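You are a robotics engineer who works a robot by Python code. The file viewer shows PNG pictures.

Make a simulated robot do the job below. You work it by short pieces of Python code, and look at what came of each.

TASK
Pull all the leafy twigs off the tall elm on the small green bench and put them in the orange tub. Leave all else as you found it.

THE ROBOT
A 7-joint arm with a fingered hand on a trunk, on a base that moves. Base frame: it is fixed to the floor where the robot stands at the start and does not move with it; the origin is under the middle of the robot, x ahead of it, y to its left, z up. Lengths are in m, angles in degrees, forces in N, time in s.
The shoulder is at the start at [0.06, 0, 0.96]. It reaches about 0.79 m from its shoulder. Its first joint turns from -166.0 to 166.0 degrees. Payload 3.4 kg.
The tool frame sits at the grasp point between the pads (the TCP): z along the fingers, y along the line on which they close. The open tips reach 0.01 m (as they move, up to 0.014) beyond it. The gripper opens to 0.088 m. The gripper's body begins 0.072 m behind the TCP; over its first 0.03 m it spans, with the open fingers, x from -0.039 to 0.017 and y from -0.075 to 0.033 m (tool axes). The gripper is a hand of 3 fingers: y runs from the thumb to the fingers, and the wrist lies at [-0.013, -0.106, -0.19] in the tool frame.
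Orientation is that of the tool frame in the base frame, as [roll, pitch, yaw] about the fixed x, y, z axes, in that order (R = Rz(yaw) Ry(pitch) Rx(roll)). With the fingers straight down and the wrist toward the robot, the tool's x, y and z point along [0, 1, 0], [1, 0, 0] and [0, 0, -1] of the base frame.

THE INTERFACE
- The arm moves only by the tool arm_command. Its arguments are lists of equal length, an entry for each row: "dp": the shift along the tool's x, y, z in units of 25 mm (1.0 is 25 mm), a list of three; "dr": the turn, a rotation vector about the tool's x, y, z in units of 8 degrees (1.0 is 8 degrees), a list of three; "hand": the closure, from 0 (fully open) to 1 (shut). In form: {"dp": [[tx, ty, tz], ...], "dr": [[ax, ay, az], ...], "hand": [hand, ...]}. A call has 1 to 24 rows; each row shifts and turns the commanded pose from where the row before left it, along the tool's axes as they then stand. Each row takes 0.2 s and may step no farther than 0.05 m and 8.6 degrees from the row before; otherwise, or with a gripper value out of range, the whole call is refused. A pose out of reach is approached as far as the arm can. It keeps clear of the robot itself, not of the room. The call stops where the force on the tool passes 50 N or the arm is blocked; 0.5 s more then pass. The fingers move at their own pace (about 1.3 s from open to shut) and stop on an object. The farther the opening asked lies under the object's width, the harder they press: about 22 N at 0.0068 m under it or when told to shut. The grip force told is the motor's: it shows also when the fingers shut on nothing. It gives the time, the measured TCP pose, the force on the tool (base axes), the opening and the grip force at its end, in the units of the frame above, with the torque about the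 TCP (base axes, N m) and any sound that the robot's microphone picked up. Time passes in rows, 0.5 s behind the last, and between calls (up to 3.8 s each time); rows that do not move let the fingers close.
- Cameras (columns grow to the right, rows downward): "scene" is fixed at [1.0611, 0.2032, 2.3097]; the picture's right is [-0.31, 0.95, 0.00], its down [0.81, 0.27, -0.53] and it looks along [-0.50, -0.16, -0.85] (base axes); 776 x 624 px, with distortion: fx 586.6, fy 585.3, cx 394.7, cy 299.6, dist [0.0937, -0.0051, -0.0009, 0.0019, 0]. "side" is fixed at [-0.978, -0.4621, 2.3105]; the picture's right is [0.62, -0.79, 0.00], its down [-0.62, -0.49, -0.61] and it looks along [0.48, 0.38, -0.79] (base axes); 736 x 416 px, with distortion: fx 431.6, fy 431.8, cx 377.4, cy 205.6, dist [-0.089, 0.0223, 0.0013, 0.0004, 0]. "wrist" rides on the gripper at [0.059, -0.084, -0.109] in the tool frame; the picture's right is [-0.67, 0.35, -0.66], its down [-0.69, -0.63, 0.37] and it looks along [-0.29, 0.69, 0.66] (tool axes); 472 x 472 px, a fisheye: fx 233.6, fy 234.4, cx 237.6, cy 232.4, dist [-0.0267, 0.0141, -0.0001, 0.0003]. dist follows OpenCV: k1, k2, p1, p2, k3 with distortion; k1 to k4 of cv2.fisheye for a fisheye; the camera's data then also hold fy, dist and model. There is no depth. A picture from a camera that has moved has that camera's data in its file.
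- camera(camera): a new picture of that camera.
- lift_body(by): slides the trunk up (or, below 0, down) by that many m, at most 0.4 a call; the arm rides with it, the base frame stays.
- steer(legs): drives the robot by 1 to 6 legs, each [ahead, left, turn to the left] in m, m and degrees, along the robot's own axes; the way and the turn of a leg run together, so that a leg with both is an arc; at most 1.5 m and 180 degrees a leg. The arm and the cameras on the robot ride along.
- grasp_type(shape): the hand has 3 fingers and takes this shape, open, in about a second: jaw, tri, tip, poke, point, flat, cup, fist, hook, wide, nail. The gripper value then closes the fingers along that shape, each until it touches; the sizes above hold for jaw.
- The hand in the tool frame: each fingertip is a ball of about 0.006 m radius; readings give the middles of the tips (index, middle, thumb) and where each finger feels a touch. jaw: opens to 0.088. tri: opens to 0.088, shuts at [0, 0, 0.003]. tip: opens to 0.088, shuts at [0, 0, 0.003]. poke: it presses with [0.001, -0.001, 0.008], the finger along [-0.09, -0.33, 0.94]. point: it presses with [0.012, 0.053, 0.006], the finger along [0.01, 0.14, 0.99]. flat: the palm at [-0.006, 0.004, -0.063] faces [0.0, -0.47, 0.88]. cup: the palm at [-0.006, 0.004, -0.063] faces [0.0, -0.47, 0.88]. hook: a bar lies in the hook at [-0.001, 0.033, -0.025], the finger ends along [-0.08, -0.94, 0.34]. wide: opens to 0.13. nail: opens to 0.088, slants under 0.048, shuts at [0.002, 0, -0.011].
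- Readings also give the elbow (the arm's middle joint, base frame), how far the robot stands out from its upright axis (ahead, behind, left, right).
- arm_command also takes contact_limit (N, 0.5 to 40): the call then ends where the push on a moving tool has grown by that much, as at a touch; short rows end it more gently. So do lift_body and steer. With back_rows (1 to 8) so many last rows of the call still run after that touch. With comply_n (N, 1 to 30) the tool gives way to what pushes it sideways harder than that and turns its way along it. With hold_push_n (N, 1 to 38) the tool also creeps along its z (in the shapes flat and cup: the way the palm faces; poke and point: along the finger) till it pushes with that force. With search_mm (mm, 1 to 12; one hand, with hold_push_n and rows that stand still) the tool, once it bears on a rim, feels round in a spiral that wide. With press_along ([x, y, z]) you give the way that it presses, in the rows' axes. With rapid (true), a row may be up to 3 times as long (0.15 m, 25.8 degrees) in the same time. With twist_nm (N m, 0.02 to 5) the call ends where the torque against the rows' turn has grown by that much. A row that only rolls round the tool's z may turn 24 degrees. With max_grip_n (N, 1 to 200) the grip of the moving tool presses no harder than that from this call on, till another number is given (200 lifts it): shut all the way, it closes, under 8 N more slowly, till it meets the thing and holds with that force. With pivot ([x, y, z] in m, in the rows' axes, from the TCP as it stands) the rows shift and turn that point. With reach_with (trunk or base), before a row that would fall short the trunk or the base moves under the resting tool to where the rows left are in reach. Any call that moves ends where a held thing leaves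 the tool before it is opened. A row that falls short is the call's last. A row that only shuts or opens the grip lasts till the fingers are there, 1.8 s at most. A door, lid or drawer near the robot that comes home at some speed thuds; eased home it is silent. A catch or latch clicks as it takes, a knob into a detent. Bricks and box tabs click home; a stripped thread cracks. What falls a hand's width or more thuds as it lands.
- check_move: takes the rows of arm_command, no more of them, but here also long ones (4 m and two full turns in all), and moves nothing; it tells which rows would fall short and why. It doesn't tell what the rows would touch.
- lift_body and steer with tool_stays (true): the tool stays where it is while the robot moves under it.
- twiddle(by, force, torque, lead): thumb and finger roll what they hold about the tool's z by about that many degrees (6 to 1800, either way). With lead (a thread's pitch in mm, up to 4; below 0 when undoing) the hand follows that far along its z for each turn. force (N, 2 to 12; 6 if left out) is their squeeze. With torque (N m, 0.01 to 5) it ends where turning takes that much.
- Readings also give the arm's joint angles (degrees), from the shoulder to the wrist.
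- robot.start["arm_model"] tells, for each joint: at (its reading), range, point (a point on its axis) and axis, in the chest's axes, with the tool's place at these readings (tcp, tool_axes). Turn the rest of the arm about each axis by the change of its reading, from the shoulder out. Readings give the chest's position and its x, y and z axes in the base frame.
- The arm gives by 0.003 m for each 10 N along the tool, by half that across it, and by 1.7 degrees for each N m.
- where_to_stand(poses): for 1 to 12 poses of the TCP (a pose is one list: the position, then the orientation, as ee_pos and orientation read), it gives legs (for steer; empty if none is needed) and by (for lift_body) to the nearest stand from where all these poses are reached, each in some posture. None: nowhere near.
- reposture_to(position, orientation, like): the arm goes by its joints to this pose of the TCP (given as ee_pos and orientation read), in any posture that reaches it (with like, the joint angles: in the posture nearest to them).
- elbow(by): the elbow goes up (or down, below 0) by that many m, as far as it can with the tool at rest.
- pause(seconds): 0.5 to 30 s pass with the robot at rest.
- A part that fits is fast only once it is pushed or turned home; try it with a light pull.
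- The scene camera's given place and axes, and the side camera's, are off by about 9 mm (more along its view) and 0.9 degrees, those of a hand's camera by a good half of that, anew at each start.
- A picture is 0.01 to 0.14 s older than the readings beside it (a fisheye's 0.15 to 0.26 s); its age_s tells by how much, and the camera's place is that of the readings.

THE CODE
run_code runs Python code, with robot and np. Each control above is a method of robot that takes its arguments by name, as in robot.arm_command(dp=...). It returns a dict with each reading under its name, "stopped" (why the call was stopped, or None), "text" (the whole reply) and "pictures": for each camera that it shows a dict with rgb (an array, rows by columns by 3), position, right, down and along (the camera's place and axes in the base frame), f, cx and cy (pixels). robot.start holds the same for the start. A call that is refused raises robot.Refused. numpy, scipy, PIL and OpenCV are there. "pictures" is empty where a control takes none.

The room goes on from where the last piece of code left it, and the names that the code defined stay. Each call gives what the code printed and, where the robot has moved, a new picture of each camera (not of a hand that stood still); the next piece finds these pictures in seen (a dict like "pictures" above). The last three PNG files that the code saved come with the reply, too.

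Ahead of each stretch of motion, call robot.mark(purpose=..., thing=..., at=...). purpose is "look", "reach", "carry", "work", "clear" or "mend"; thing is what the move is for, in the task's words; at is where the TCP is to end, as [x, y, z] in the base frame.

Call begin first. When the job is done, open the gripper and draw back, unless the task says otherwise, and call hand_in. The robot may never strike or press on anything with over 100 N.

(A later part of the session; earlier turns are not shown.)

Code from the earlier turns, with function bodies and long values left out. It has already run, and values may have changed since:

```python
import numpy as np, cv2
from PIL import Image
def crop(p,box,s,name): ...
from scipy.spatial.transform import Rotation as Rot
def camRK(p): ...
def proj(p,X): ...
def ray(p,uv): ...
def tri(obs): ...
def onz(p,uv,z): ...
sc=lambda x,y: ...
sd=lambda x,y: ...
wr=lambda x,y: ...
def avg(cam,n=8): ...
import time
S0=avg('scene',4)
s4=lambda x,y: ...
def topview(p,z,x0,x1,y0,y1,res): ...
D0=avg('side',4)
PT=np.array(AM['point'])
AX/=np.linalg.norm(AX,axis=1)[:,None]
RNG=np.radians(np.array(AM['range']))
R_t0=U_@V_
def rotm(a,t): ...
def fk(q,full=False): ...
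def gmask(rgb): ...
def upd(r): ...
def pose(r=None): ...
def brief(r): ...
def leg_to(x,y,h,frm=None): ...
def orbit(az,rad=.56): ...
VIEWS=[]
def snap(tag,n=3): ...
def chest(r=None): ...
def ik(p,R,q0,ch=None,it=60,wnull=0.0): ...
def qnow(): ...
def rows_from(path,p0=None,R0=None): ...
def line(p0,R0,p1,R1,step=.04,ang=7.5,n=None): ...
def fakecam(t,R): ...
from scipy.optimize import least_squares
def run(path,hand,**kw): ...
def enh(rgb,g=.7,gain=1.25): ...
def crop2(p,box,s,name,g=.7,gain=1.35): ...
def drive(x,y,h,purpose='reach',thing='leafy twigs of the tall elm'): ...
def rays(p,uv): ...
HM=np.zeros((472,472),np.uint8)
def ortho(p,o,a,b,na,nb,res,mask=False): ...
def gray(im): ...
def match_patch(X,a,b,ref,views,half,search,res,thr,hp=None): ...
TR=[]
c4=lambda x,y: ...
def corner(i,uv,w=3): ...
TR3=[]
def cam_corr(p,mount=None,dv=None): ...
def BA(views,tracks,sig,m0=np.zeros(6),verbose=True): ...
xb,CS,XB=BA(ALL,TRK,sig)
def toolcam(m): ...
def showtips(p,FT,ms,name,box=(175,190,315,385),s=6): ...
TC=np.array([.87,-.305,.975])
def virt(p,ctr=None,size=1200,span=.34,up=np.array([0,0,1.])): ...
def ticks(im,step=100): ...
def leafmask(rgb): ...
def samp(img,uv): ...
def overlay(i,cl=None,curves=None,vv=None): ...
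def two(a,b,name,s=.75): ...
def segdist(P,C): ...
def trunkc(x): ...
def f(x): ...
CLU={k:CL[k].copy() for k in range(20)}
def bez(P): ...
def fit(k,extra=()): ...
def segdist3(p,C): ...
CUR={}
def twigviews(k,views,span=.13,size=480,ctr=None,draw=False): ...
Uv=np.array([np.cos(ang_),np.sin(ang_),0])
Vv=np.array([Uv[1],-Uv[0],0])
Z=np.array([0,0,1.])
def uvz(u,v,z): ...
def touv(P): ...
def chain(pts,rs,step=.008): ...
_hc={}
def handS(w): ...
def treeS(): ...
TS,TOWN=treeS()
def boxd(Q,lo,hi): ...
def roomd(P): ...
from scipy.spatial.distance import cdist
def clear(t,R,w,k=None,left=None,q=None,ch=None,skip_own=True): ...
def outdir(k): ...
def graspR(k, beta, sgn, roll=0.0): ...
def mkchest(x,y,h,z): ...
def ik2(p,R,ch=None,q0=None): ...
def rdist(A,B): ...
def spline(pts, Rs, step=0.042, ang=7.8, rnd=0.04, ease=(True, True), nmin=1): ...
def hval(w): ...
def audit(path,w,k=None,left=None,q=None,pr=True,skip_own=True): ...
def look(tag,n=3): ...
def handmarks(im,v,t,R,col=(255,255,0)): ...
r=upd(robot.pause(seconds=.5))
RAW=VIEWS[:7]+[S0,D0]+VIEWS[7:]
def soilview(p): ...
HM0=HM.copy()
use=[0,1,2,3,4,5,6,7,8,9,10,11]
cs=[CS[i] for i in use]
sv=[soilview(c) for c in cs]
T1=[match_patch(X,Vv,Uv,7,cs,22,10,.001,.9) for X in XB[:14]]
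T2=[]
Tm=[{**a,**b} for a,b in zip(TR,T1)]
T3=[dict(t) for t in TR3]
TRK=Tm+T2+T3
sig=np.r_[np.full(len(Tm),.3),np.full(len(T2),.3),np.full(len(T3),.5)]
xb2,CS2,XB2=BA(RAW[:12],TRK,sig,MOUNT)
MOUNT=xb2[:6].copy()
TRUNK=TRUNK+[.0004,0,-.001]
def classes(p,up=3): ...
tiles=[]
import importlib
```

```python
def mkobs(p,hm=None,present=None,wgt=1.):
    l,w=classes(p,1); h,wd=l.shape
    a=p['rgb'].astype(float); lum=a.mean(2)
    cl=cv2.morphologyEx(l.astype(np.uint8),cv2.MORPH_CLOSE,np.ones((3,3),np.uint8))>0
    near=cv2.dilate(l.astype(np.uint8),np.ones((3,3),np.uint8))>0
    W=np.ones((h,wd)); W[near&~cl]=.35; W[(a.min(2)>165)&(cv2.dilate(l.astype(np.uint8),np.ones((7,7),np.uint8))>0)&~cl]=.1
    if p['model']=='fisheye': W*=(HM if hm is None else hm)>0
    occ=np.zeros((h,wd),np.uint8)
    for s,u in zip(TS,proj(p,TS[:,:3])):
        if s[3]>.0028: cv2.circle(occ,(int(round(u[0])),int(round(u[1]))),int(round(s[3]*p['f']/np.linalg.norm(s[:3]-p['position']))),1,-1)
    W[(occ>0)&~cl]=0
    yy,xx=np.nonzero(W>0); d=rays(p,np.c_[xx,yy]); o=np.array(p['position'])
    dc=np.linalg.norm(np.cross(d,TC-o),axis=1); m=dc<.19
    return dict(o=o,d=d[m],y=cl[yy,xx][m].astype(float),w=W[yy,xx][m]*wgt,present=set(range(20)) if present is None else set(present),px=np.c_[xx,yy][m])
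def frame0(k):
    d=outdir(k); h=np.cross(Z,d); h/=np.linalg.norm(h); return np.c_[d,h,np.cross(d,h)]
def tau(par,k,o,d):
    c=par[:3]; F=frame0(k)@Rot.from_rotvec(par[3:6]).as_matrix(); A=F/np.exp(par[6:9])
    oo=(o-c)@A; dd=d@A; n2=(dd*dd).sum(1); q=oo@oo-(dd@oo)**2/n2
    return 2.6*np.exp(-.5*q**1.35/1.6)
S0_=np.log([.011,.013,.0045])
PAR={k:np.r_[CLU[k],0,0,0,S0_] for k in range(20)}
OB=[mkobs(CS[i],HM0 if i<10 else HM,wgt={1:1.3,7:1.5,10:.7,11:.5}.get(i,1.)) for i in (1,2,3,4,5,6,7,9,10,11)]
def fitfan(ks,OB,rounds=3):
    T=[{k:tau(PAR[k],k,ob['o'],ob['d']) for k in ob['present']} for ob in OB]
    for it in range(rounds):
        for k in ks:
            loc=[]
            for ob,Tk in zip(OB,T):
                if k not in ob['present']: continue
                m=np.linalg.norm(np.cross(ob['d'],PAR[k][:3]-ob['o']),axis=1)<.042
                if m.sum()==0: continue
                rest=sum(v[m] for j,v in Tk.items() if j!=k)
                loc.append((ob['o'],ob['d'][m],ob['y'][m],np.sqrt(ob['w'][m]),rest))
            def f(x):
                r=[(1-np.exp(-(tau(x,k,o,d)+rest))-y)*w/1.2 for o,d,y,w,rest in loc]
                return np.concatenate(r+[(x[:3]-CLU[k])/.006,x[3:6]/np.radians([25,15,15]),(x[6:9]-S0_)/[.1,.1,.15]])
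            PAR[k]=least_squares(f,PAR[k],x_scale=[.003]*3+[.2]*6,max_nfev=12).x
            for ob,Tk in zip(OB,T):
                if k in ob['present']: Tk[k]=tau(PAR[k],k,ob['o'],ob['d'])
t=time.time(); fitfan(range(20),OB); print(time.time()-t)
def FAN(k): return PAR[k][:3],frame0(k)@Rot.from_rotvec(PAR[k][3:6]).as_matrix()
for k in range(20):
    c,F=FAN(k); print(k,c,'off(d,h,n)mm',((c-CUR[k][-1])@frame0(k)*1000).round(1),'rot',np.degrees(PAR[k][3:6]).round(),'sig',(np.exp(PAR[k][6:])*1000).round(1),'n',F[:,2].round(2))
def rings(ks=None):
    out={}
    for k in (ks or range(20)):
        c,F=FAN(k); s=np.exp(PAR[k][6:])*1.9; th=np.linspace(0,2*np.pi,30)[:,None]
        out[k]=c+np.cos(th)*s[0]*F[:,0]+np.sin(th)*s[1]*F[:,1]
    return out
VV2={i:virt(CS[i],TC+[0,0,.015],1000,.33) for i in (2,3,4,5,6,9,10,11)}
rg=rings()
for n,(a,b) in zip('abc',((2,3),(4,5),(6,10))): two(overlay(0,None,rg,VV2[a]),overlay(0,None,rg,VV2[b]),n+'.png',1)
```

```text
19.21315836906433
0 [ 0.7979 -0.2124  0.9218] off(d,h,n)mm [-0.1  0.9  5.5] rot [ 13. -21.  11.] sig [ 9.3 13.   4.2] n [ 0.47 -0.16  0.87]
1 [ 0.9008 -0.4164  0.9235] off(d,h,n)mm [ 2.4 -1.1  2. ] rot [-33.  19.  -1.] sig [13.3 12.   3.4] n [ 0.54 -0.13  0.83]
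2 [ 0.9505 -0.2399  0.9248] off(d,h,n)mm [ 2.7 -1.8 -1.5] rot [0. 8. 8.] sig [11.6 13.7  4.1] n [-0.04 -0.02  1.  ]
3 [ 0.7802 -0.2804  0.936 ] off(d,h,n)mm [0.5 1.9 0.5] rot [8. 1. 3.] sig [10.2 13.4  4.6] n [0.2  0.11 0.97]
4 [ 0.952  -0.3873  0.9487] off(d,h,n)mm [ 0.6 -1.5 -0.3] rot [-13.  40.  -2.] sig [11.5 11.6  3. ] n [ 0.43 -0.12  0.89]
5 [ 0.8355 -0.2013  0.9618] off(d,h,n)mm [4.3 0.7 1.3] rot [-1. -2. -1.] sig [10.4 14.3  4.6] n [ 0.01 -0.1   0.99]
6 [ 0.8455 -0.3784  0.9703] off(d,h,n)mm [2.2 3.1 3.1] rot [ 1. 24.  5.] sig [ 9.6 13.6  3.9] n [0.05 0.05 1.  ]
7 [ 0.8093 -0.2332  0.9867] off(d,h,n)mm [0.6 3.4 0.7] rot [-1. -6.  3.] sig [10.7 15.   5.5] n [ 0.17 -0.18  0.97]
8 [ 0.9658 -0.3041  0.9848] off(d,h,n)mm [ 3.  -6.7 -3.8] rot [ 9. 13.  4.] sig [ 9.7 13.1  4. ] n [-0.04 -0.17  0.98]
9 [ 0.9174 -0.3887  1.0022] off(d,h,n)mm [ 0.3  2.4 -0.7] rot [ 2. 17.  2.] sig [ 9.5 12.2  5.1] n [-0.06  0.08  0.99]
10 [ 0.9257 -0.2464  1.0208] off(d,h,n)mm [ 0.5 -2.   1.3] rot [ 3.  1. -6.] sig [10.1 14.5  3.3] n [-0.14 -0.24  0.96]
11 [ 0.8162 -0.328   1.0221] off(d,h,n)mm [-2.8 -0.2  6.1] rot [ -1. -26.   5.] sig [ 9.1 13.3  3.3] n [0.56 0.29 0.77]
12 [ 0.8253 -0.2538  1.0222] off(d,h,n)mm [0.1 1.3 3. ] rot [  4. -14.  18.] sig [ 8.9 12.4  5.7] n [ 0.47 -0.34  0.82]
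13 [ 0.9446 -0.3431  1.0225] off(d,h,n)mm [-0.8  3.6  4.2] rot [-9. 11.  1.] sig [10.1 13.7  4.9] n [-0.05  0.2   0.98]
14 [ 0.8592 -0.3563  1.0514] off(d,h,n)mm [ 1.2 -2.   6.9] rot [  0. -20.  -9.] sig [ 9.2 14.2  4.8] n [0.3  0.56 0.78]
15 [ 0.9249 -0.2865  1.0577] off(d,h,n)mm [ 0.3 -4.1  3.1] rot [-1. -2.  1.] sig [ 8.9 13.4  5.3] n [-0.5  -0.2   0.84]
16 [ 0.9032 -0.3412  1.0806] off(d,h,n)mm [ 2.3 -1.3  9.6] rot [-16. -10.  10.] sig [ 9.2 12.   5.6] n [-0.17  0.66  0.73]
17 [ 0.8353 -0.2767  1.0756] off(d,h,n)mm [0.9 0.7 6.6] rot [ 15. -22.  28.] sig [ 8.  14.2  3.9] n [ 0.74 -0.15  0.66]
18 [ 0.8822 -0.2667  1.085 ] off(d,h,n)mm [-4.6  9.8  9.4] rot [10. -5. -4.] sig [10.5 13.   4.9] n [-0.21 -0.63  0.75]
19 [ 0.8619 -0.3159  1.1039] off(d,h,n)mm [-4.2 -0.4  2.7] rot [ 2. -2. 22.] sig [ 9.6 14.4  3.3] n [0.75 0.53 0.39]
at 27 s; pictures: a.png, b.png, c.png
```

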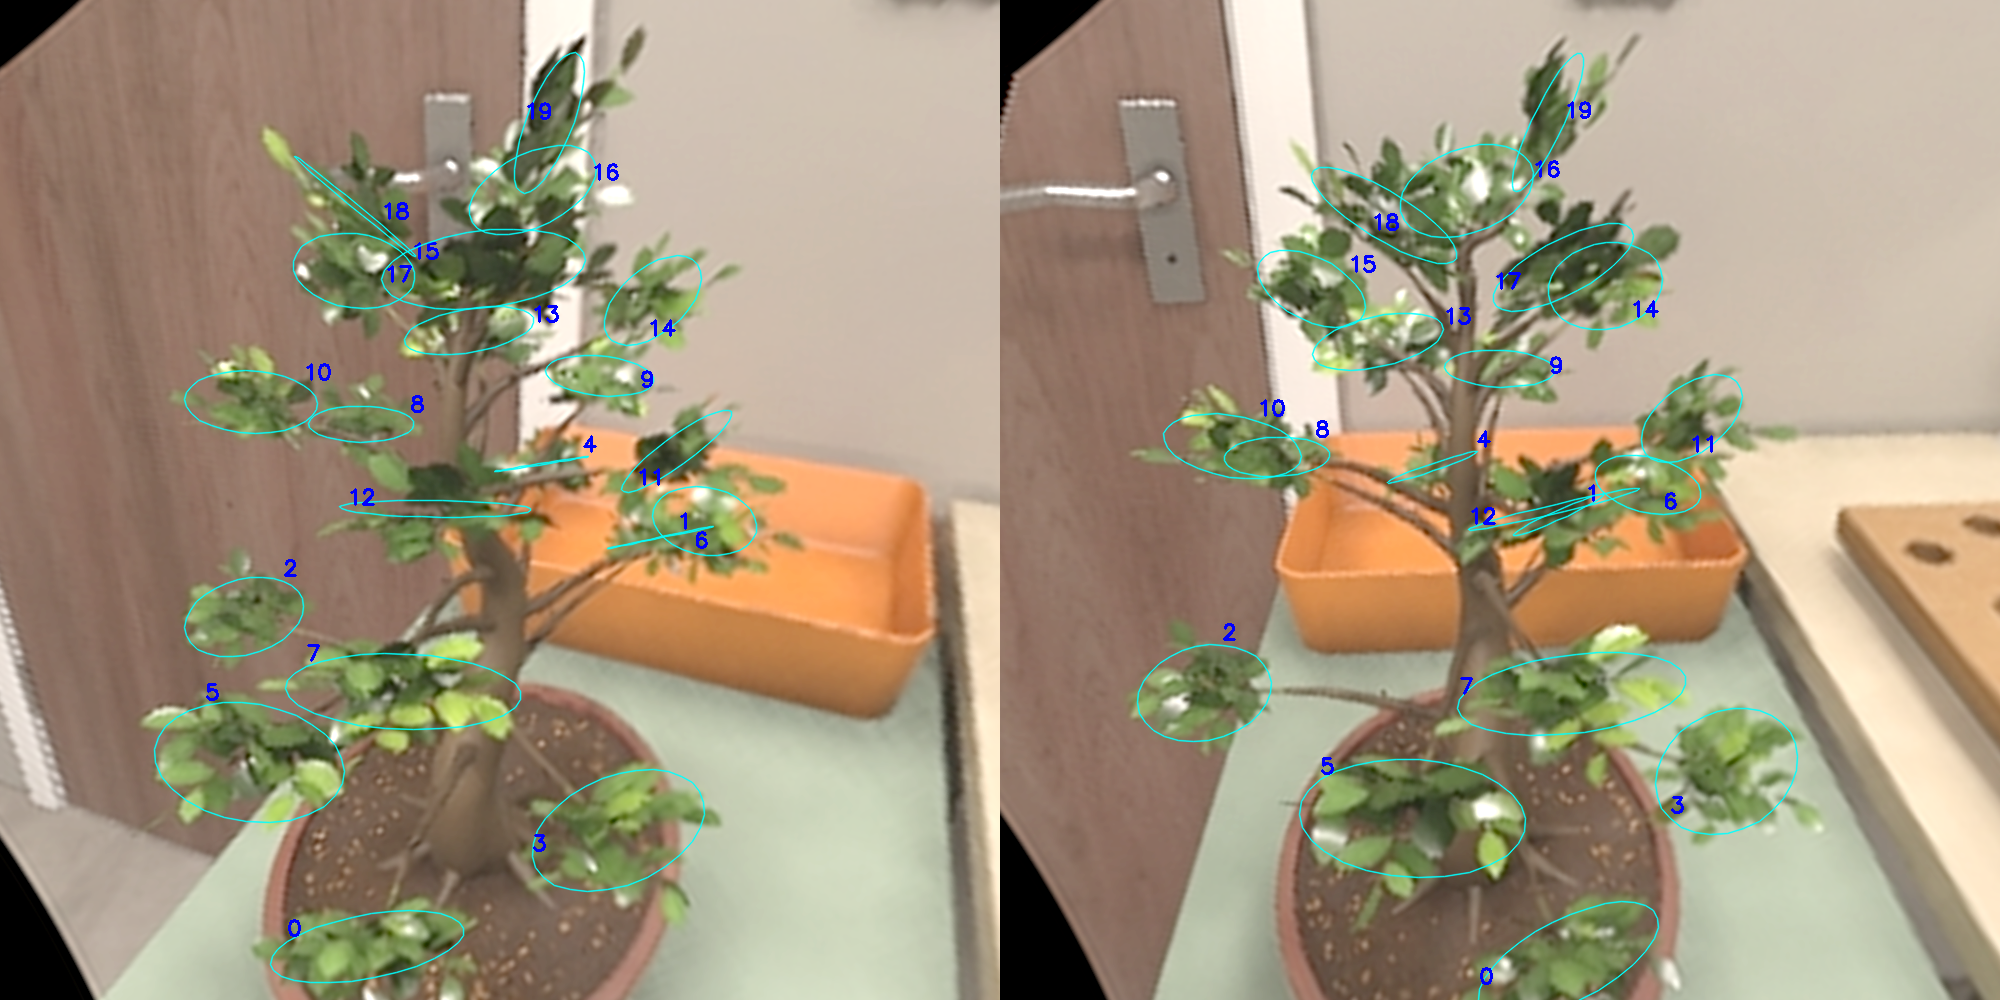

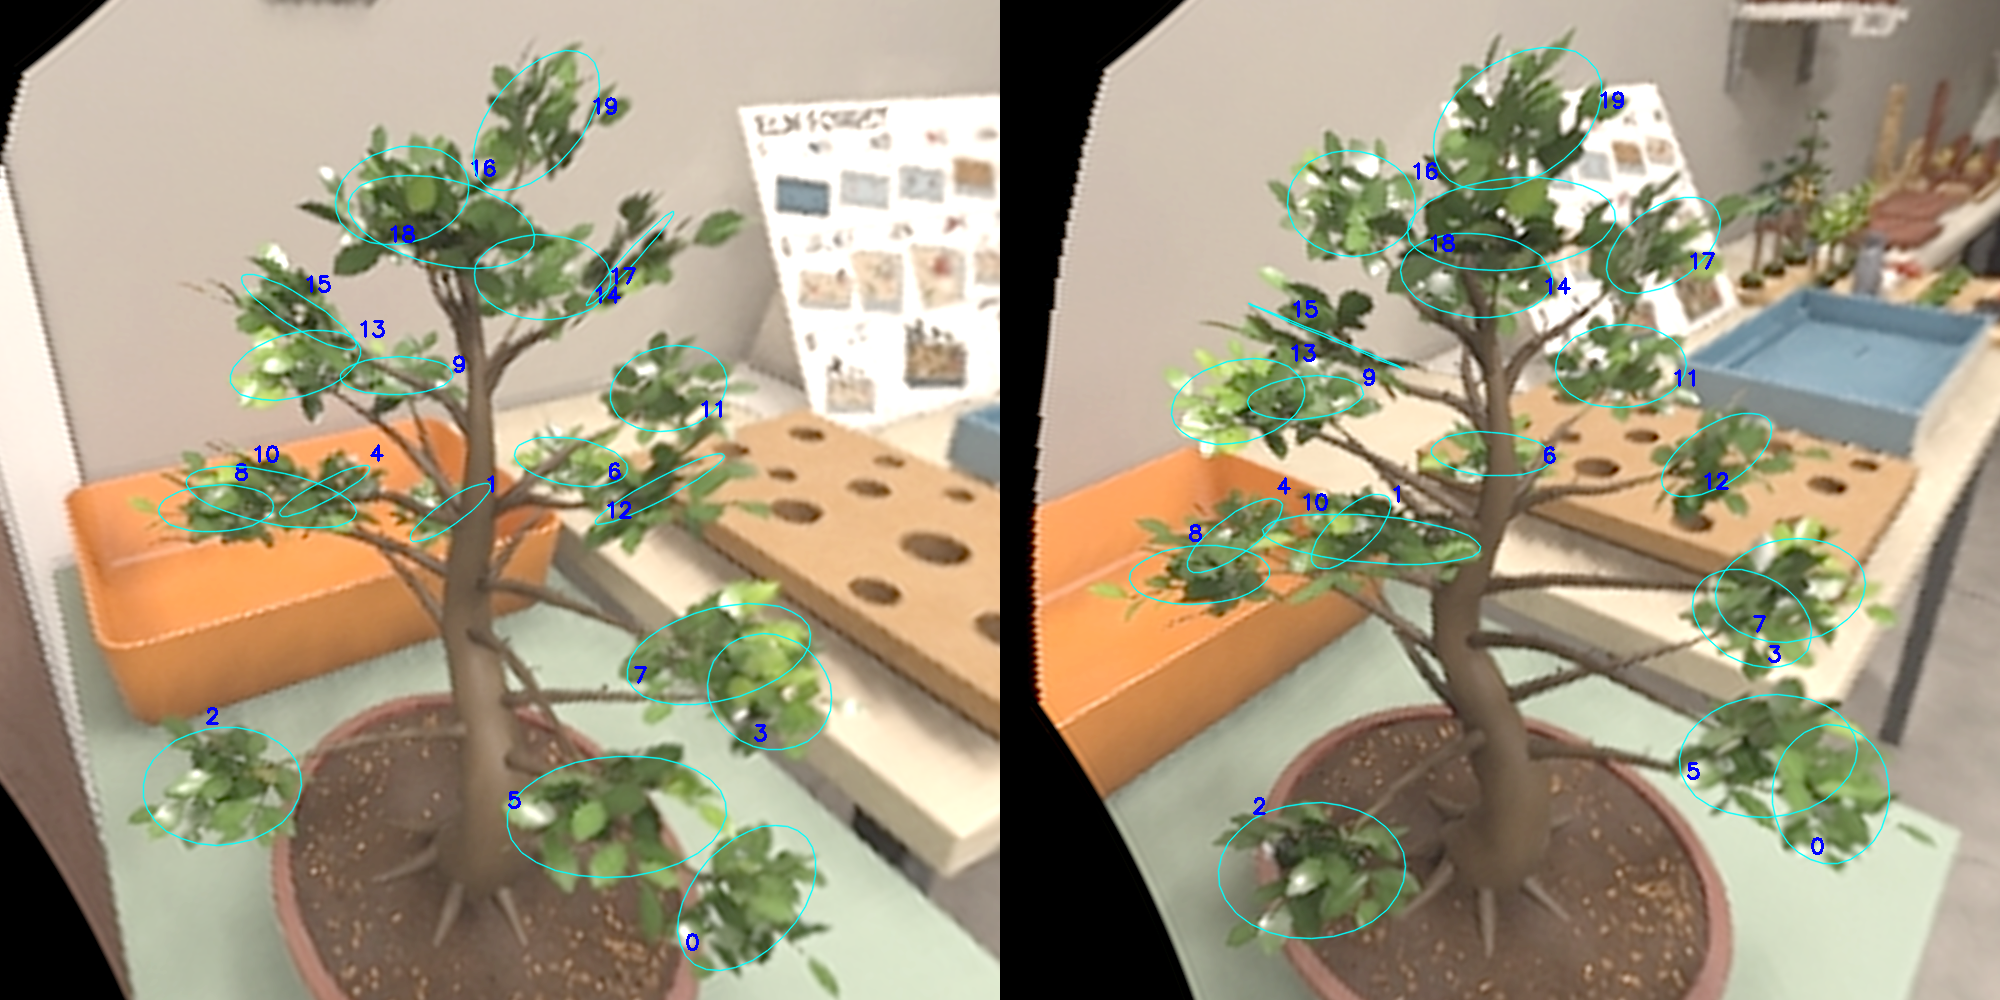

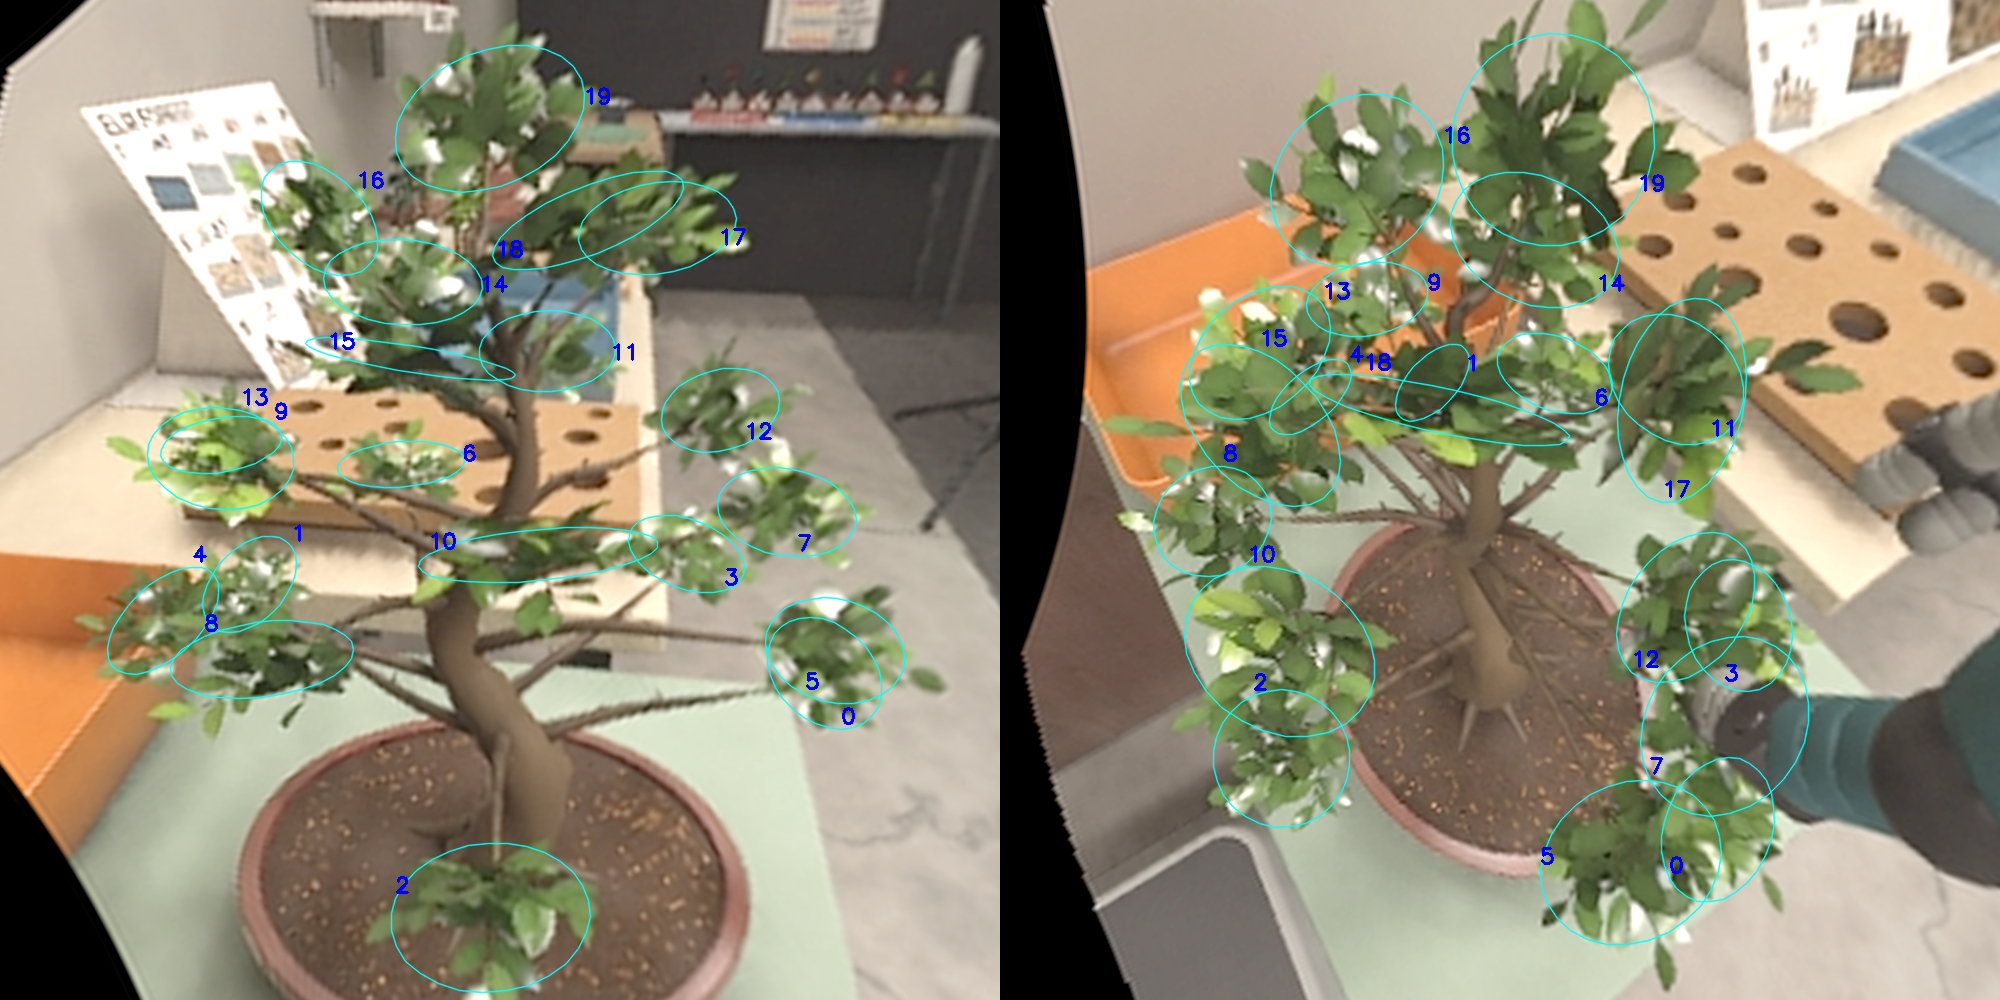

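```python
def fitfan(ks,OB,rounds=2):
    T=[{k:tau(PAR[k],k,ob['o'],ob['d']) for k in ob['present']} for ob in OB]
    for it in range(rounds):
        for k in ks:
            loc=[]
            for ob,Tk in zip(OB,T):
                if k not in ob['present']: continue
                m=np.linalg.norm(np.cross(ob['d'],PAR[k][:3]-ob['o']),axis=1)<.042
                if m.sum()==0: continue
                rest=sum(v[m] for j,v in Tk.items() if j!=k)+np.zeros(m.sum())
                loc.append((ob['o'],ob['d'][m],ob['y'][m],np.sqrt(ob['w'][m]),rest))
            def f(x):
                r=[(1-np.exp(-(tau(x,k,o,d)+rest))-y)*w/1.5 for o,d,y,w,rest in loc]
                return np.concatenate(r+[(x[:3]-CLU[k])/.005,x[3:6]/np.radians([2.5,3,3]),(x[6:9]-S0_)/[.05,.05,.04]])
            PAR[k]=least_squares(f,PAR[k],x_scale=[.003]*3+[.2]*6,max_nfev=12).x
            for ob,Tk in zip(OB,T):
                if k in ob['present']: Tk[k]=tau(PAR[k],k,ob['o'],ob['d'])
S0_=np.log([.010,.0138,.0045]); PAR0=dict(PAR)
PAR={k:np.r_[PAR[k][:3],0,0,0,S0_] for k in range(20)}
fitfan(range(20),OB)
for k in range(20):
    c,F=FAN(k); print(k,c,'off(d,h,n)mm',((c-CUR[k][-1])@frame0(k)*1000).round(1),'rot',np.degrees(PAR[k][3:6]).round(),'el %.0f az %.0f'%(np.degrees(np.arcsin(F[2,0])),np.degrees(np.arctan2(F[1,0],F[0,0]))))
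def drawhand(im,cam,t,R,w,sc=1,off=(0,0)):
    H,nf=handS(w); P=H[:,:3]@R.T+t
    for p_,r_ in zip(P,H[:,3]):
        d=p_-cam['position']; D_=np.linalg.norm(d)
        if D_<r_*1.5 or d@cam['along']<0: continue
        d/=D_; a=np.cross(d,[0.1,0.2,1]);a/=np.linalg.norm(a);b=np.cross(d,a); th=np.linspace(0,6.283,24)[:,None]
        uv=(proj(cam,p_+r_*(np.cos(th)*a+np.sin(th)*b))-off+.5)*sc
        cv2.polylines(im,[uv.astype(np.int32)],True,(255,255,0),1,cv2.LINE_AA)
shutv=look('shutempty',2)
tl=[]
for p,w in ((CS[1],.088),(CS[10],.054),(shutv,0)):
    im=np.array(Image.fromarray(enh(p['rgb'])).crop((180,150,472,420)).resize((292*2,270*2),Image.BICUBIC)); drawhand(im,toolcam(MOUNT),np.zeros(3),np.eye(3),w,2,(180,150)); tl.append(im)
Image.fromarray(np.hstack(tl)).save('a.png')
t,R=pose(VIEWS[0]['tool'] and robot.start)
im=np.array(Image.fromarray(enh(S0['rgb'])).crop((290,80,390,240)).resize((600,960),Image.BICUBIC)); im2=im.copy(); drawhand(im2,CS[7],t,R,.088,6,(290,80))
Image.fromarray(np.hstack([im,im2])).save('b.png')
```

```text
0 [ 0.7981 -0.2124  0.9211] off(d,h,n)mm [-0.2  0.8  4.7] rot [ 7. -6.  5.] el 13 az 136
1 [ 0.9002 -0.4172  0.9238] off(d,h,n)mm [ 3.2 -1.8  2.1] rot [-3.  1.  1.] el 9 az -85
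2 [ 0.9505 -0.24    0.9249] off(d,h,n)mm [ 2.7 -1.9 -1.3] rot [0. 4. 1.] el 7 az 43
3 [ 0.7802 -0.28    0.9364] off(d,h,n)mm [0.6 1.5 0.8] rot [3. 1. 1.] el 11 az 173
4 [ 0.9523 -0.3895  0.9475] off(d,h,n)mm [ 1.9 -3.  -1.8] rot [-1.  9.  1.] el 7 az -40
5 [ 0.8355 -0.2012  0.962 ] off(d,h,n)mm [4.4 0.7 1.4] rot [-1. -1. -1.] el 4 az 111
6 [ 0.8452 -0.3805  0.9693] off(d,h,n)mm [3.2 4.3 1.4] rot [-1.  4.  2.] el 23 az -131
7 [ 0.8092 -0.2327  0.9872] off(d,h,n)mm [1.1 3.1 1.1] rot [ 1. -0. -0.] el 9 az 136
8 [ 0.965  -0.304   0.9856] off(d,h,n)mm [ 2.5 -6.3 -2.9] rot [4. 2. 0.] el 16 az 17
9 [ 0.9173 -0.3886  1.0026] off(d,h,n)mm [ 0.4  2.4 -0.3] rot [-0.  3. -0.] el 20 az -70
10 [ 0.9258 -0.2466  1.0204] off(d,h,n)mm [ 0.3 -2.2  0.9] rot [ 3. -0. -2.] el 17 az 47
11 [ 0.8152 -0.3294  1.0213] off(d,h,n)mm [-1.4  0.6  5. ] rot [-1. -8. -0.] el 21 az -153
12 [ 0.8244 -0.2537  1.0225] off(d,h,n)mm [0.8 1.9 3.2] rot [3. 1. 4.] el 20 az 138
13 [ 0.9446 -0.343   1.0223] off(d,h,n)mm [-0.8  3.7  4. ] rot [-5.  3.  0.] el 17 az -29
14 [ 0.8592 -0.3561  1.051 ] off(d,h,n)mm [ 0.9 -2.   6.7] rot [ 1. -6. -4.] el 25 az -121
15 [ 0.9248 -0.2868  1.0577] off(d,h,n)mm [ 0.2 -4.3  3.1] rot [-1. -1. -0.] el 32 az 24
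16 [ 0.9028 -0.3413  1.0808] off(d,h,n)mm [ 2.3 -1.7  9.8] rot [-8. -4.  4.] el 33 az -49
17 [ 0.8348 -0.2766  1.0759] off(d,h,n)mm [1.4 0.9 6.6] rot [ 7. -0. 10.] el 28 az 154
18 [ 0.8823 -0.2666  1.0852] off(d,h,n)mm [-4.5  9.8  9.6] rot [ 8. -4. -1.] el 39 az 56
19 [ 0.8614 -0.3164  1.1042] off(d,h,n)mm [-3.6 -0.3  2.2] rot [-1.  3.  9.] el 60 az -128
at 27 s; pictures: a.png, b.png
```

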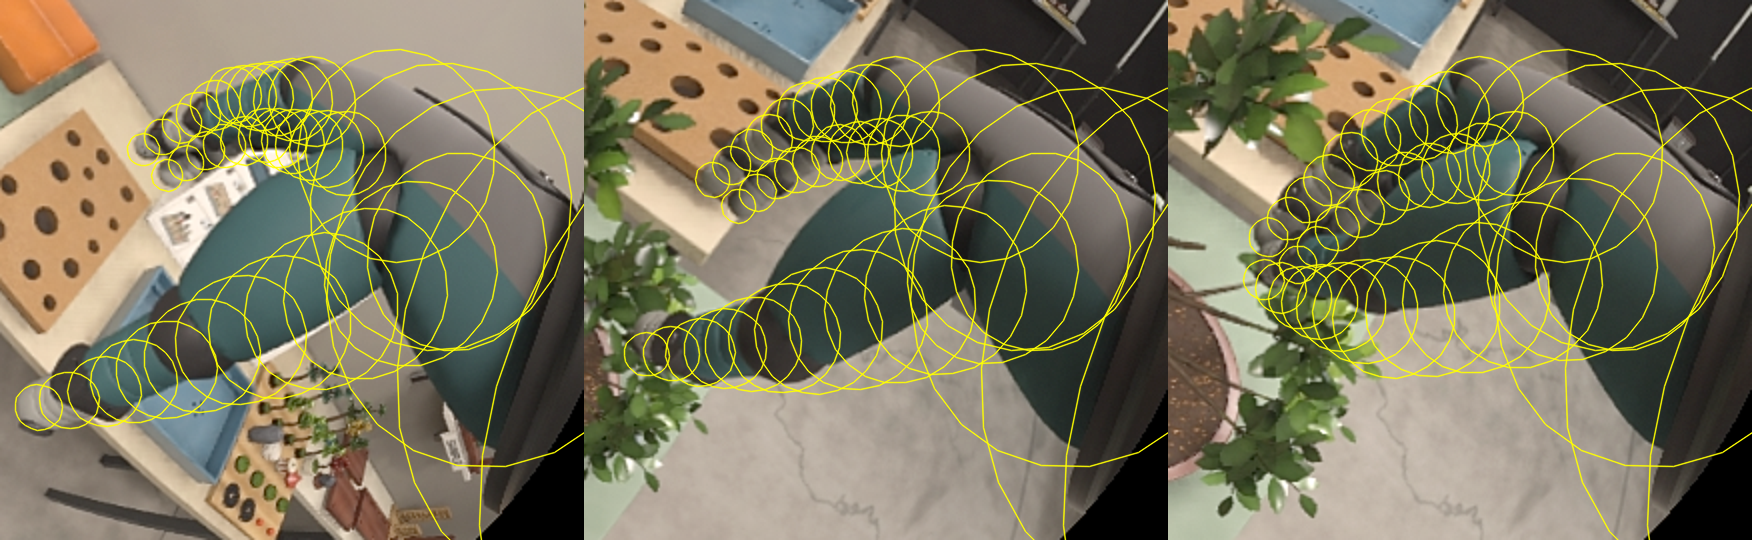

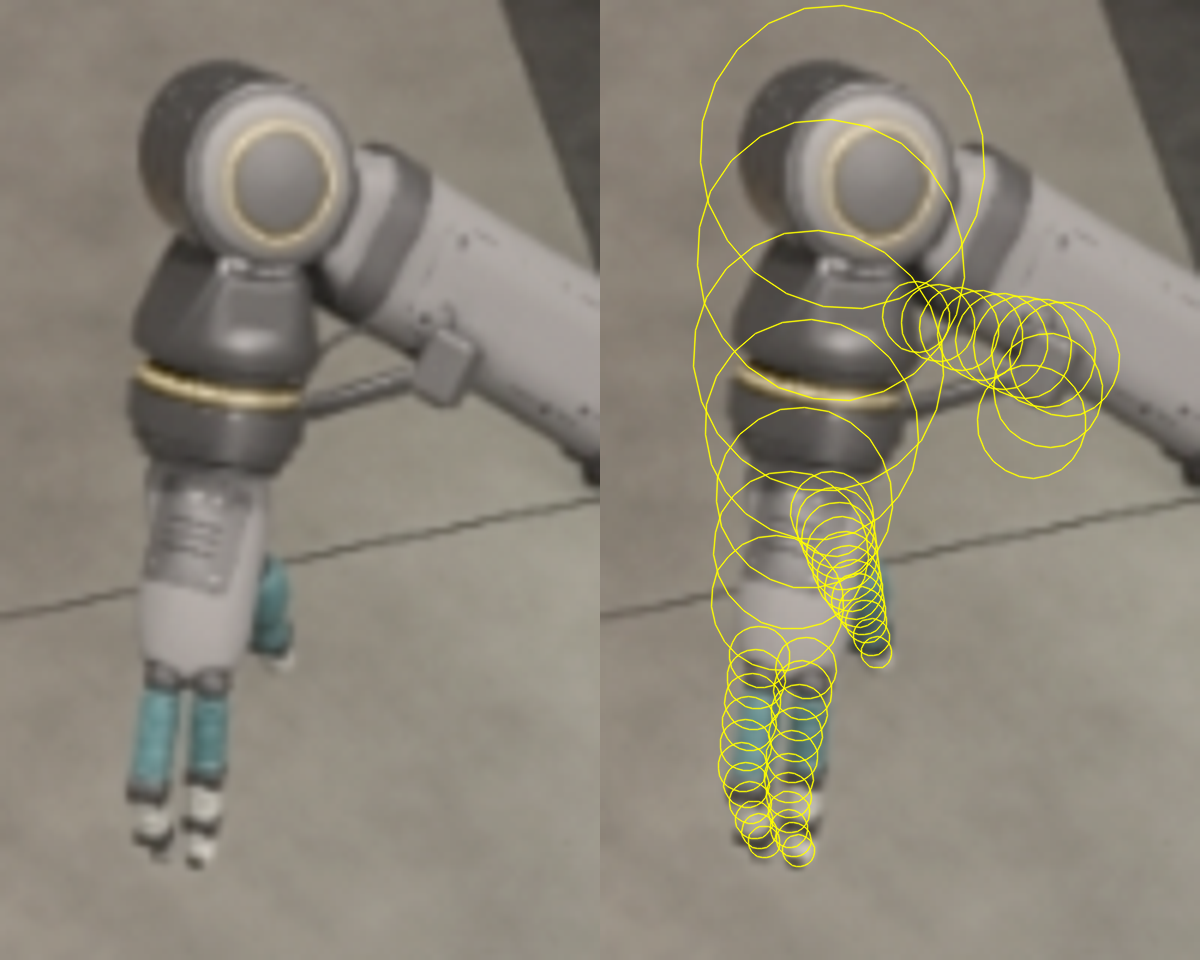

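```python
_hc.clear()
def handS(w):
    w=round(w,3)
    if w in _hc: return _hc[w]
    s=w/.088; L=lambda a,b:np.array(a)+(np.array(b)-a)*s; out=[]
    for x,xb_ in ((.005,.007),(-.009,-.014)):
        out+=chain([L([x,.006,.003],[x,.05,.003]),L([x,.019,-.008],[x,.054,-.012]),L([xb_,.034,-.028],[xb_,.052,-.037]),np.array([xb_,.022,-.068])],[.006,.007,.0085,.0105],.006)
    out+=chain([L([0,-.007,.003],[0,-.05,.001]),L([0,-.014,-.016],[0,-.045,-.02]),L([.003,-.013,-.04],[.003,-.032,-.042]),L([.005,-.012,-.06],[.005,-.021,-.06]),np.array([.005,-.012,-.08])],[.006,.008,.0095,.013,.012],.006)
    nf=len(out)
    out+=chain([[-.004,.008,-.082],[-.006,-.022,-.098],[-.011,-.052,-.12],[-.013,-.106,-.19]],[.022,.028,.04,.048])
    out+=chain([[.061,-.087,-.113],[.01,-.05,-.115]],[.02,.008])
    _hc[w]=(np.array(out),nf); return _hc[w]
FA,FB,FH=.027,.031,.010
def fand(P,c,F):
    Q=(P-c)@F; rr=.006; rad=np.hypot(Q[:,0]/(FA-rr),Q[:,1]/(FB-rr))+1e-9; ip=(rad-1)*np.hypot(Q[:,0],Q[:,1])/rad; dn=np.abs(Q[:,2])-(FH-rr)
    return np.hypot(np.maximum(ip,0),np.maximum(dn,0))+np.minimum(np.maximum(ip,dn),0)-rr
FANS={k:FAN(k) for k in range(20)}
for k in (0,11,14,16,17,18):   # noisy orientation: lean on the branch's own direction
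    FANS[k]=(PAR[k][:3].copy(),frame0(k)@Rot.from_rotvec(PAR[k][3:6]*.6).as_matrix())
LEFT=set(range(20))-{12}
def treeS():
    tr=np.c_[TRUNK[::2],np.interp(TRUNK[::2,2],[.82,.86,.93,1.0,1.075],[.02,.014,.0095,.006,.003])]
    br=[];own=[-1]*len(tr)
    for k in CUR:
        C=CUR[k]; m=np.linalg.norm(C-C[-1],axis=1)>.024; C=C[m][::2]; br.append(np.c_[C,np.linspace(.003,.0015,len(C))]); own+=[k]*len(C)
    return np.vstack([tr]+br),np.array(own)
TS,TOWN=treeS()
HELD=np.array([[a*.019*np.cos(t_),0,a*.019*np.sin(t_)+.003,.012] for a,t_ in [(0,0)]+[(1.05,x) for x in np.arange(8)*np.pi/4]])
def clear(t,R,w,k=None,left=None,q=None,ch=None,held=False):
    H,nf=handS(w)
    if held: H=np.vstack([H,HELD])
    P=H[:,:3]@R.T+t; r=H[:,3]
    if q is not None:
        cp,cR=ch or chest(); _,_,pts,_=fk(q,True); pts=pts@cR.T+cp
        A=np.array(chain([pts[1],pts[3],pts[4],pts[5]],[.06,.055,.042,.042])); P=np.vstack([P,A[:,:3]]); r=np.r_[r,A[:,3]]
    dr=(roomd(P)-r).min()
    m=np.linalg.norm(P-TC,axis=1)-r<.26
    if not m.any(): return .1,.1,dr
    P=P[m];r=r[m]; mm=TOWN!=k if k is not None else slice(None)
    dw=(cdist(P,TS[mm,:3])-r[:,None]-TS[mm,3]).min()
    dl=min([(fand(P,*FANS[j])-r).min() for j in (LEFT if left is None else left) if j!=k]+[.1])
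    return min(dw,.1),dl,dr
def Rtool(al,ta,ro=0.):
    a,t_=np.radians([al,ta]); z=np.array([np.cos(t_)*np.cos(a),np.cos(t_)*np.sin(a),-np.sin(t_)]); y=np.array([-np.sin(t_)*np.cos(a),-np.sin(t_)*np.sin(a),-np.cos(t_)])
    return np.c_[np.cross(y,z),y,z]@Rot.from_euler('z',ro,degrees=True).as_matrix()
def flatR(k,psi,phi=0.):
    c,F=FANS[k]; d,h,n=F.T; z=-np.cos(np.radians(psi))*d-np.sin(np.radians(psi))*h; y=-n
    return np.c_[np.cross(y,z),y,z]@Rot.from_euler('x',-phi,degrees=True).as_matrix()
def ikbest(p,R,q0=None):
    best=None
    seeds=[np.radians([0,10,0,95,0,60,j]) for j in (0,-110,110)] if q0 is None else [q0]
    for s in seeds:
        q,e=ik(p,R,s,None,40)
        if e<1e-3:
            mg=np.degrees(np.minimum(q-RNG[:,0],RNG[:,1]-q)).min()
            if q[5]>np.radians(8) and (best is None or mg>best[1]): best=(q,mg)
    return best
WO=.04
CAND={}
t=time.time()
for k in LEFT:
    CAND[k]=[]
    for psi in range(-100,101,20):
        for phi in (0,12):
            R=flatR(k,psi,phi); c,F=FANS[k]; b=ikbest(c,R)
            if b is None: continue
            b2=ikbest(c-R[:,2]*.05,R,b[0]); b3=ikbest(c+F[:,0]*.04,R,b[0])
            if b2 is None or b3 is None: continue
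            CAND[k].append((psi,phi,R,b[0],min(b[1],b2[1],b3[1])))
    print(k,[(a,int(m)) for a,b,_,_,m in CAND[k] if b==0])
print(time.time()-t, flatR(7,0,12)[:,2],flatR(7,0,0)[:,2])
```

```text
0 [(-80, 10), (-60, 27), (-40, 45), (-20, 34), (0, 13)]
1 [(20, 11), (40, 36), (60, 49), (80, 29), (100, 11)]
2 [(-100, 24), (-80, 10), (60, 14), (80, 28), (100, 22)]
3 [(-100, 28), (-80, 47), (-60, 37)]
4 [(-20, 20), (0, 36), (20, 34), (40, 15)]
5 [(-60, 0), (-40, 18), (-20, 36), (0, 27), (20, 11)]
6 [(-100, 38), (-80, 22), (60, 25), (80, 40), (100, 45)]
7 [(-80, 5), (-60, 24), (-40, 40), (-20, 27), (0, 7)]
8 [(-100, 2), (-80, 16), (-60, 29), (-40, 17), (-20, 2), (80, 6), (100, 21)]
9 [(0, 17), (20, 36), (40, 38), (60, 19), (80, 1)]
10 [(-100, 23), (-80, 13), (-60, 0), (40, 11), (60, 25), (80, 17), (100, 3)]
11 [(-100, 42), (-80, 28), (-60, 4), (80, 19), (100, 36)]
13 [(-40, 16), (-20, 32), (0, 30), (20, 12)]
14 [(-100, 16), (40, 16), (60, 34), (80, 42), (100, 24)]
15 [(-80, 9), (-60, 23), (-40, 25), (-20, 15), (0, 8), (20, 7), (40, 12), (60, 20), (80, 18), (100, 5)]
16 [(-20, 14), (0, 34), (20, 36), (40, 17)]
17 [(-80, 5), (-60, 24), (-40, 41), (-20, 27), (0, 7)]
18 [(-100, 14), (-80, 26), (-60, 18), (-40, 14), (-20, 3), (0, 24), (20, 35), (40, 20), (60, 3)]
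19 [(-100, 29), (-80, 34), (-60, 35), (-40, 35), (-20, 34), (0, 34), (20, 35), (40, 35), (60, 33), (80, 31), (100, 27)]
6.64811372756958 [ 0.6683 -0.656  -0.3507] [ 0.7084 -0.69   -0.1483]
at 27 s; pictures: none, as the robot has not moved
```

```python
def gclear(k,R,q,left):
    c,F=FANS[k]; o=[clear(c-R[:,2]*b,R,WO,k,left,q if b==0 else None) for b in (0,.015,.03,.05)]
    o+=[clear(c+F[:,0]*b,R,.016,k,left) for b in (0,.02)]
    return np.array(o).min(0)
def rank(k,left):
    out=[]
    for psi,phi,R,q,mg in CAND[k]:
        if mg<12: continue
        cl=gclear(k,R,q,left); s=min(cl[0],.014)*.6+min(cl[1],.02)+min(cl[2],.03)*.7-abs(psi)*.00005-phi*.00015+min(mg,30)*.0001+min(cl.min()-.004,0)*3
        out.append((s,psi,phi,cl,mg))
    return sorted(out,key=lambda a:-a[0])
left=set(LEFT)
for k in sorted(left):
    b=rank(k,left)[0]; print(k,'psi',b[1],'phi',b[2],b[3].round(3),round(b[4]))
print('greedy')
while left:
    best=max(((rank(k,left)[0],k) for k in left),key=lambda a:min(a[0][3][1],.02)+a[0][0]*.1)
    b,k=best; print(k,'psi',b[1],'phi',b[2],b[3].round(3),round(b[4])); left.remove(k)
```

```text
0 psi 0 phi 0 [0.039 0.003 0.05 ] 14
1 psi 20 phi 12 [0.044 0.018 0.061] 29
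2 psi 60 phi 0 [0.062 0.029 0.052] 14
3 psi -40 phi 12 [0.045 0.01  0.065] 29
4 psi 0 phi 0 [0.04  0.014 0.054] 36
5 psi -20 phi 0 [0.033 0.001 0.084] 36
6 psi 40 phi 12 [0.042 0.022 0.104] 23
7 psi 0 phi 12 [ 0.029 -0.004  0.116] 19
8 psi -40 phi 0 [0.036 0.001 0.111] 17
9 psi 20 phi 12 [0.037 0.01  0.137] 44
10 psi 60 phi 0 [0.033 0.001 0.143] 26
11 psi -80 phi 0 [0.037 0.007 0.136] 29
13 psi 0 phi 0 [0.031 0.007 0.139] 31
14 psi 40 phi 0 [0.027 0.002 0.163] 17
15 psi -20 phi 0 [0.022 0.002 0.189] 15
16 psi 0 phi 0 [0.028 0.004 0.193] 34
17 psi -20 phi 0 [ 0.031 -0.     0.206] 28
18 psi 0 phi 0 [0.027 0.005 0.221] 25
19 psi 20 phi 12 [0.027 0.02  0.251] 47
greedy
19 psi 20 phi 12 [0.027 0.02  0.251] 47
6 psi 40 phi 12 [0.042 0.022 0.104] 23
2 psi 60 phi 0 [0.062 0.029 0.052] 14
1 psi 20 phi 12 [0.044 0.018 0.061] 29
16 psi 40 phi 12 [0.023 0.015 0.215] 21
4 psi 0 phi 0 [0.04  0.015 0.054] 36
14 psi 40 phi 12 [0.024 0.014 0.184] 29
11 psi 80 phi 0 [0.035 0.022 0.137] 20
9 psi 20 phi 0 [0.037 0.011 0.101] 36
3 psi 100 phi 12 [0.011 0.019 0.059] 21
18 psi 40 phi 12 [0.023 0.011 0.223] 16
17 psi -20 phi 0 [0.031 0.044 0.206] 28
13 psi 0 phi 12 [0.035 0.01  0.155] 31
8 psi -60 phi 0 [0.037 0.032 0.104] 30
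15 psi -40 phi 12 [0.019 0.008 0.192] 33
10 psi 60 phi 0 [0.033 0.04  0.143] 26
0 psi 0 phi 0 [0.039 0.003 0.05 ] 14
5 psi 0 phi 0 [0.032 0.002 0.084] 28
7 psi -20 phi 0 [0.024 0.1   0.107] 27
at 27 s; pictures: none, as the robot has not moved
```

```python
A7=R_t0.T@AX[6]; A7/=np.linalg.norm(A7); print(A7)
_r=Rtool(0,53); RREF=Rot.align_vectors([[0,0,-1.]],[_r@A7])[0].as_matrix()@_r
def R2p(R,near=30.):
    a=R@A7; ax=np.cross([0,0,-1.],a); s=np.linalg.norm(ax); th=np.arctan2(s,-a[2]); sw=ax/(s+1e-12)*th
    M=Rot.from_rotvec(-sw).as_matrix()@R@RREF.T; yaw=np.degrees(np.arctan2(M[1,0],M[0,0])); yaw=near+(yaw-near+180)%360-180
    return np.r_[yaw,np.degrees(sw[:2])]
def p2R(p):
    p=np.atleast_2d(p)
    return (Rot.from_rotvec(np.c_[p[:,1:],np.zeros(len(p))],degrees=True)*Rot.from_euler('z',p[:,:1],degrees=True)).as_matrix()@RREF
def W6(p,R,near=30.): return np.r_[p,R2p(R,near)]
MET=np.array([1,1,1,.002,.002,.002])
def dense(W,rnd=.08,N=240):
    W=np.array(W,float); L=np.r_[0,np.cumsum(np.linalg.norm(np.diff(W,axis=0)*MET,axis=1)+1e-7)]
    s=np.linspace(0,L[-1],N); P=np.array([np.interp(s,L,W[:,i]) for i in range(6)]).T
    for j in range(1,len(W)-1):
        r=rnd[j-1] if isinstance(rnd,(list,tuple)) else rnd
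        ra=min(r,(.5 if j>1 else .6)*(L[j]-L[j-1])); rb=min(r*2.5,(.5 if j<len(W)-2 else .6)*(L[j+1]-L[j])); ra=min(r*2.5,(.5 if j>1 else .6)*(L[j]-L[j-1]))
        if r<1e-4: continue
        a=W[j]+(W[j-1]-W[j])/(L[j]-L[j-1])*ra; b=W[j]+(W[j+1]-W[j])/(L[j+1]-L[j])*rb
        m=(s>L[j]-ra)&(s<L[j]+rb); u=((s[m]-L[j]+ra)/(ra+rb))[:,None]; P[m]=(1-u)**2*a+2*u*(1-u)*W[j]+u*u*b
    return P
def torows(P,step=.044,ang=8.2,e0=.012,e1=.008,k0=.6,k1=.55):
    RR=Rot.from_matrix(p2R(P[:,3:])); dl=np.linalg.norm(np.diff(P[:,:3],axis=0),axis=1); da=np.degrees((RR[:-1].inv()*RR[1:]).magnitude())
    s=np.cumsum(dl)-dl/2; st=np.minimum(np.minimum(step,e0+k0*s),e1+k1*(s[-1]-s))
    c=np.r_[0,np.cumsum(np.maximum(dl/st,da/ang)+1e-9)]; n=int(np.ceil(c[-1])); ii=np.interp(np.arange(1,n+1)/n*c[-1],c,np.arange(len(P)))
    Q=np.array([np.interp(ii,np.arange(len(P)),P[:,a]) for a in range(6)]).T
    return list(zip(Q[:,:3],p2R(Q[:,3:])))
def wristpen(p,R):
    w=p+R@np.array([-.013,-.106,-.19]); cp,cR=chest(); d=np.linalg.norm(w-(cp+cR@PT[1]))
    return max(0,d-.555)+max(0,.24-d)
def planpath(head,tail,wf,held,k=None,left=None,nv=1,seed=0,margin=.022,iters=260,init=None):
    rng=np.random.default_rng(seed); a,b=np.array(head[-1]),np.array(tail[0])
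    base=np.array([a+(b-a)*(i+1)/(nv+1) for i in range(nv)])
    def cost(V):
        W=list(head)+list(V)+list(tail); P=dense(W,N=120); Ls=np.linalg.norm(np.diff(P*MET,axis=0),axis=1); c=Ls.sum()
        s=np.r_[0,np.cumsum(np.linalg.norm(np.diff(P[:,:3],axis=0),axis=1))]
        idx=np.arange(4,118,4); Rs=p2R(P[idx,3:])
        for i,R in zip(idx,Rs):
            e=min(s[i],s[-1]-s[i]); mg=min(margin,.004+e*.22)
            cl=np.array(clear(P[i,:3],R,wf(i/119),k if (held or s[-1]-s[i]<.0) else None,left,held=held))
            c+=(np.maximum(0,mg-cl)*np.array([1,1,1])).sum()*6+wristpen(P[i,:3],R)*6
        return c
    starts=[base,base+np.r_[0,0,.08,0,0,0],base+np.r_[0,0,.16,0,0,0],base+np.r_[Uv*.12,0,0,0],base+np.r_[Uv*.1+Z*.08,0,0,0]]+([init] if init is not None else [])
    cs=[cost(V) for V in starts]; V=starts[int(np.argmin(cs))]; c=min(cs); sg=1.
    lb=np.linalg.norm(np.diff(dense(list(head)+list(base)+list(tail),N=120)*MET,axis=0),axis=1).sum()
    if c>lb+.002:
        for it in range(iters):
            V2=V+rng.normal(size=V.shape)*np.array([.025,.025,.025,10,6,6])*sg*(rng.random(V.shape)<.6); c2=cost(V2)
            if c2<c: V,c=V2,c2; sg=min(sg*1.3,1.5)
            else: sg=max(sg*.96,.12)
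    return dense(list(head)+list(V)+list(tail)),c
def audit(path,w,k=None,left=None,q=None,held=False,pr=True):
    q=qnow() if q is None else q; out=[];emax=0;jump=0;mg=999
    ws=w if not np.isscalar(w) else [w]*len(path)
    for (p,R),w_ in zip(path,ws):
        q2,e=ik(p,R,q); jump=max(jump,np.degrees(np.abs(q2-q).max())); q=q2; emax=max(emax,e); mg=min(mg,np.degrees(np.minimum(q-RNG[:,0],RNG[:,1]-q)).min()); out.append(clear(p,R,w_,k,left,q,held=held))
    out=np.array(out)
    if pr: print('rows',len(path),'clear wood/leaf/room',out.min(0).round(3),'at',out.argmin(0),'ikerr %.4f jump %.0f margin %.0f'%(emax,jump,mg),np.degrees(q).round())
    return out,emax,jump,q
def chk(path):
    dp,dr=rows_from(path)
    if len(dp)>24:
        idx=np.unique(np.round(np.linspace(0,len(dp)-1,24)).astype(int)); dp,dr=rows_from([path[i] for i in idx])
    s=robot.check_move(dp=dp,dr=dr,hand=[0]*len(dp))['text'].split('\nfingertips')[0]; return s
k=19; Rg=flatR(19,10,6); g=FANS[k][0]
t,R=pose(); w0=W6(t,R); wg=W6(g,Rg); print(w0,wg)
pre=wg-np.r_[Rg[:,2]*.045,0,0,0]
t0_=time.time()
P,c=planpath([w0,w0-np.r_[R[:,2]*.04,0,0,0]],[pre-np.r_[Rg[:,2]*.015,0,0,0],pre],lambda s:.04*min(1,s*1.5),False)
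path=torows(P); ws=np.minimum(1,np.maximum(0,np.arange(1,len(path)+1)-2)/4)*WO; o=audit(path,ws); print(c,time.time()-t0_,o[0].T.round(3)); print(chk(path)); print(np.array([p for p,_ in path]))
```

```text
[0.     0.6018 0.7986]
[  0.8245  -0.2523   1.0198  34.3599 -42.9327  11.557 ] [ 0.8614 -0.3164  1.1042 42.8803  4.1577 21.5791]
rows 10 clear wood/leaf/room [0.028 0.015 0.185] at [0 0 0] ikerr 0.0001 jump 12 margin 42 [-38.  17. -35.  80.  -6.  70.  -6.]
0.255790012814931 3.6511483192443848 [[0.028 0.049 0.066 0.077 0.076 0.073 0.062 0.065 0.069 0.061]
 [0.015 0.016 0.02  0.026 0.024 0.031 0.015 0.02  0.024 0.017]
 [0.185 0.209 0.232 0.249 0.263 0.275 0.287 0.294 0.296 0.289]]
every row is in reach
[[ 0.8197 -0.2474  1.0332]
 [ 0.8082 -0.2424  1.0563]
 [ 0.7913 -0.2436  1.079 ]
 [ 0.7815 -0.25    1.0959]
 [ 0.7852 -0.2645  1.1117]
 [ 0.8006 -0.286   1.1264]
 [ 0.8241 -0.3119  1.1398]
 [ 0.8415 -0.3298  1.1479]
 [ 0.853  -0.34    1.1507]
 [ 0.8559 -0.3376  1.1436]]
at 27 s; pictures: scene, wrist, side
```

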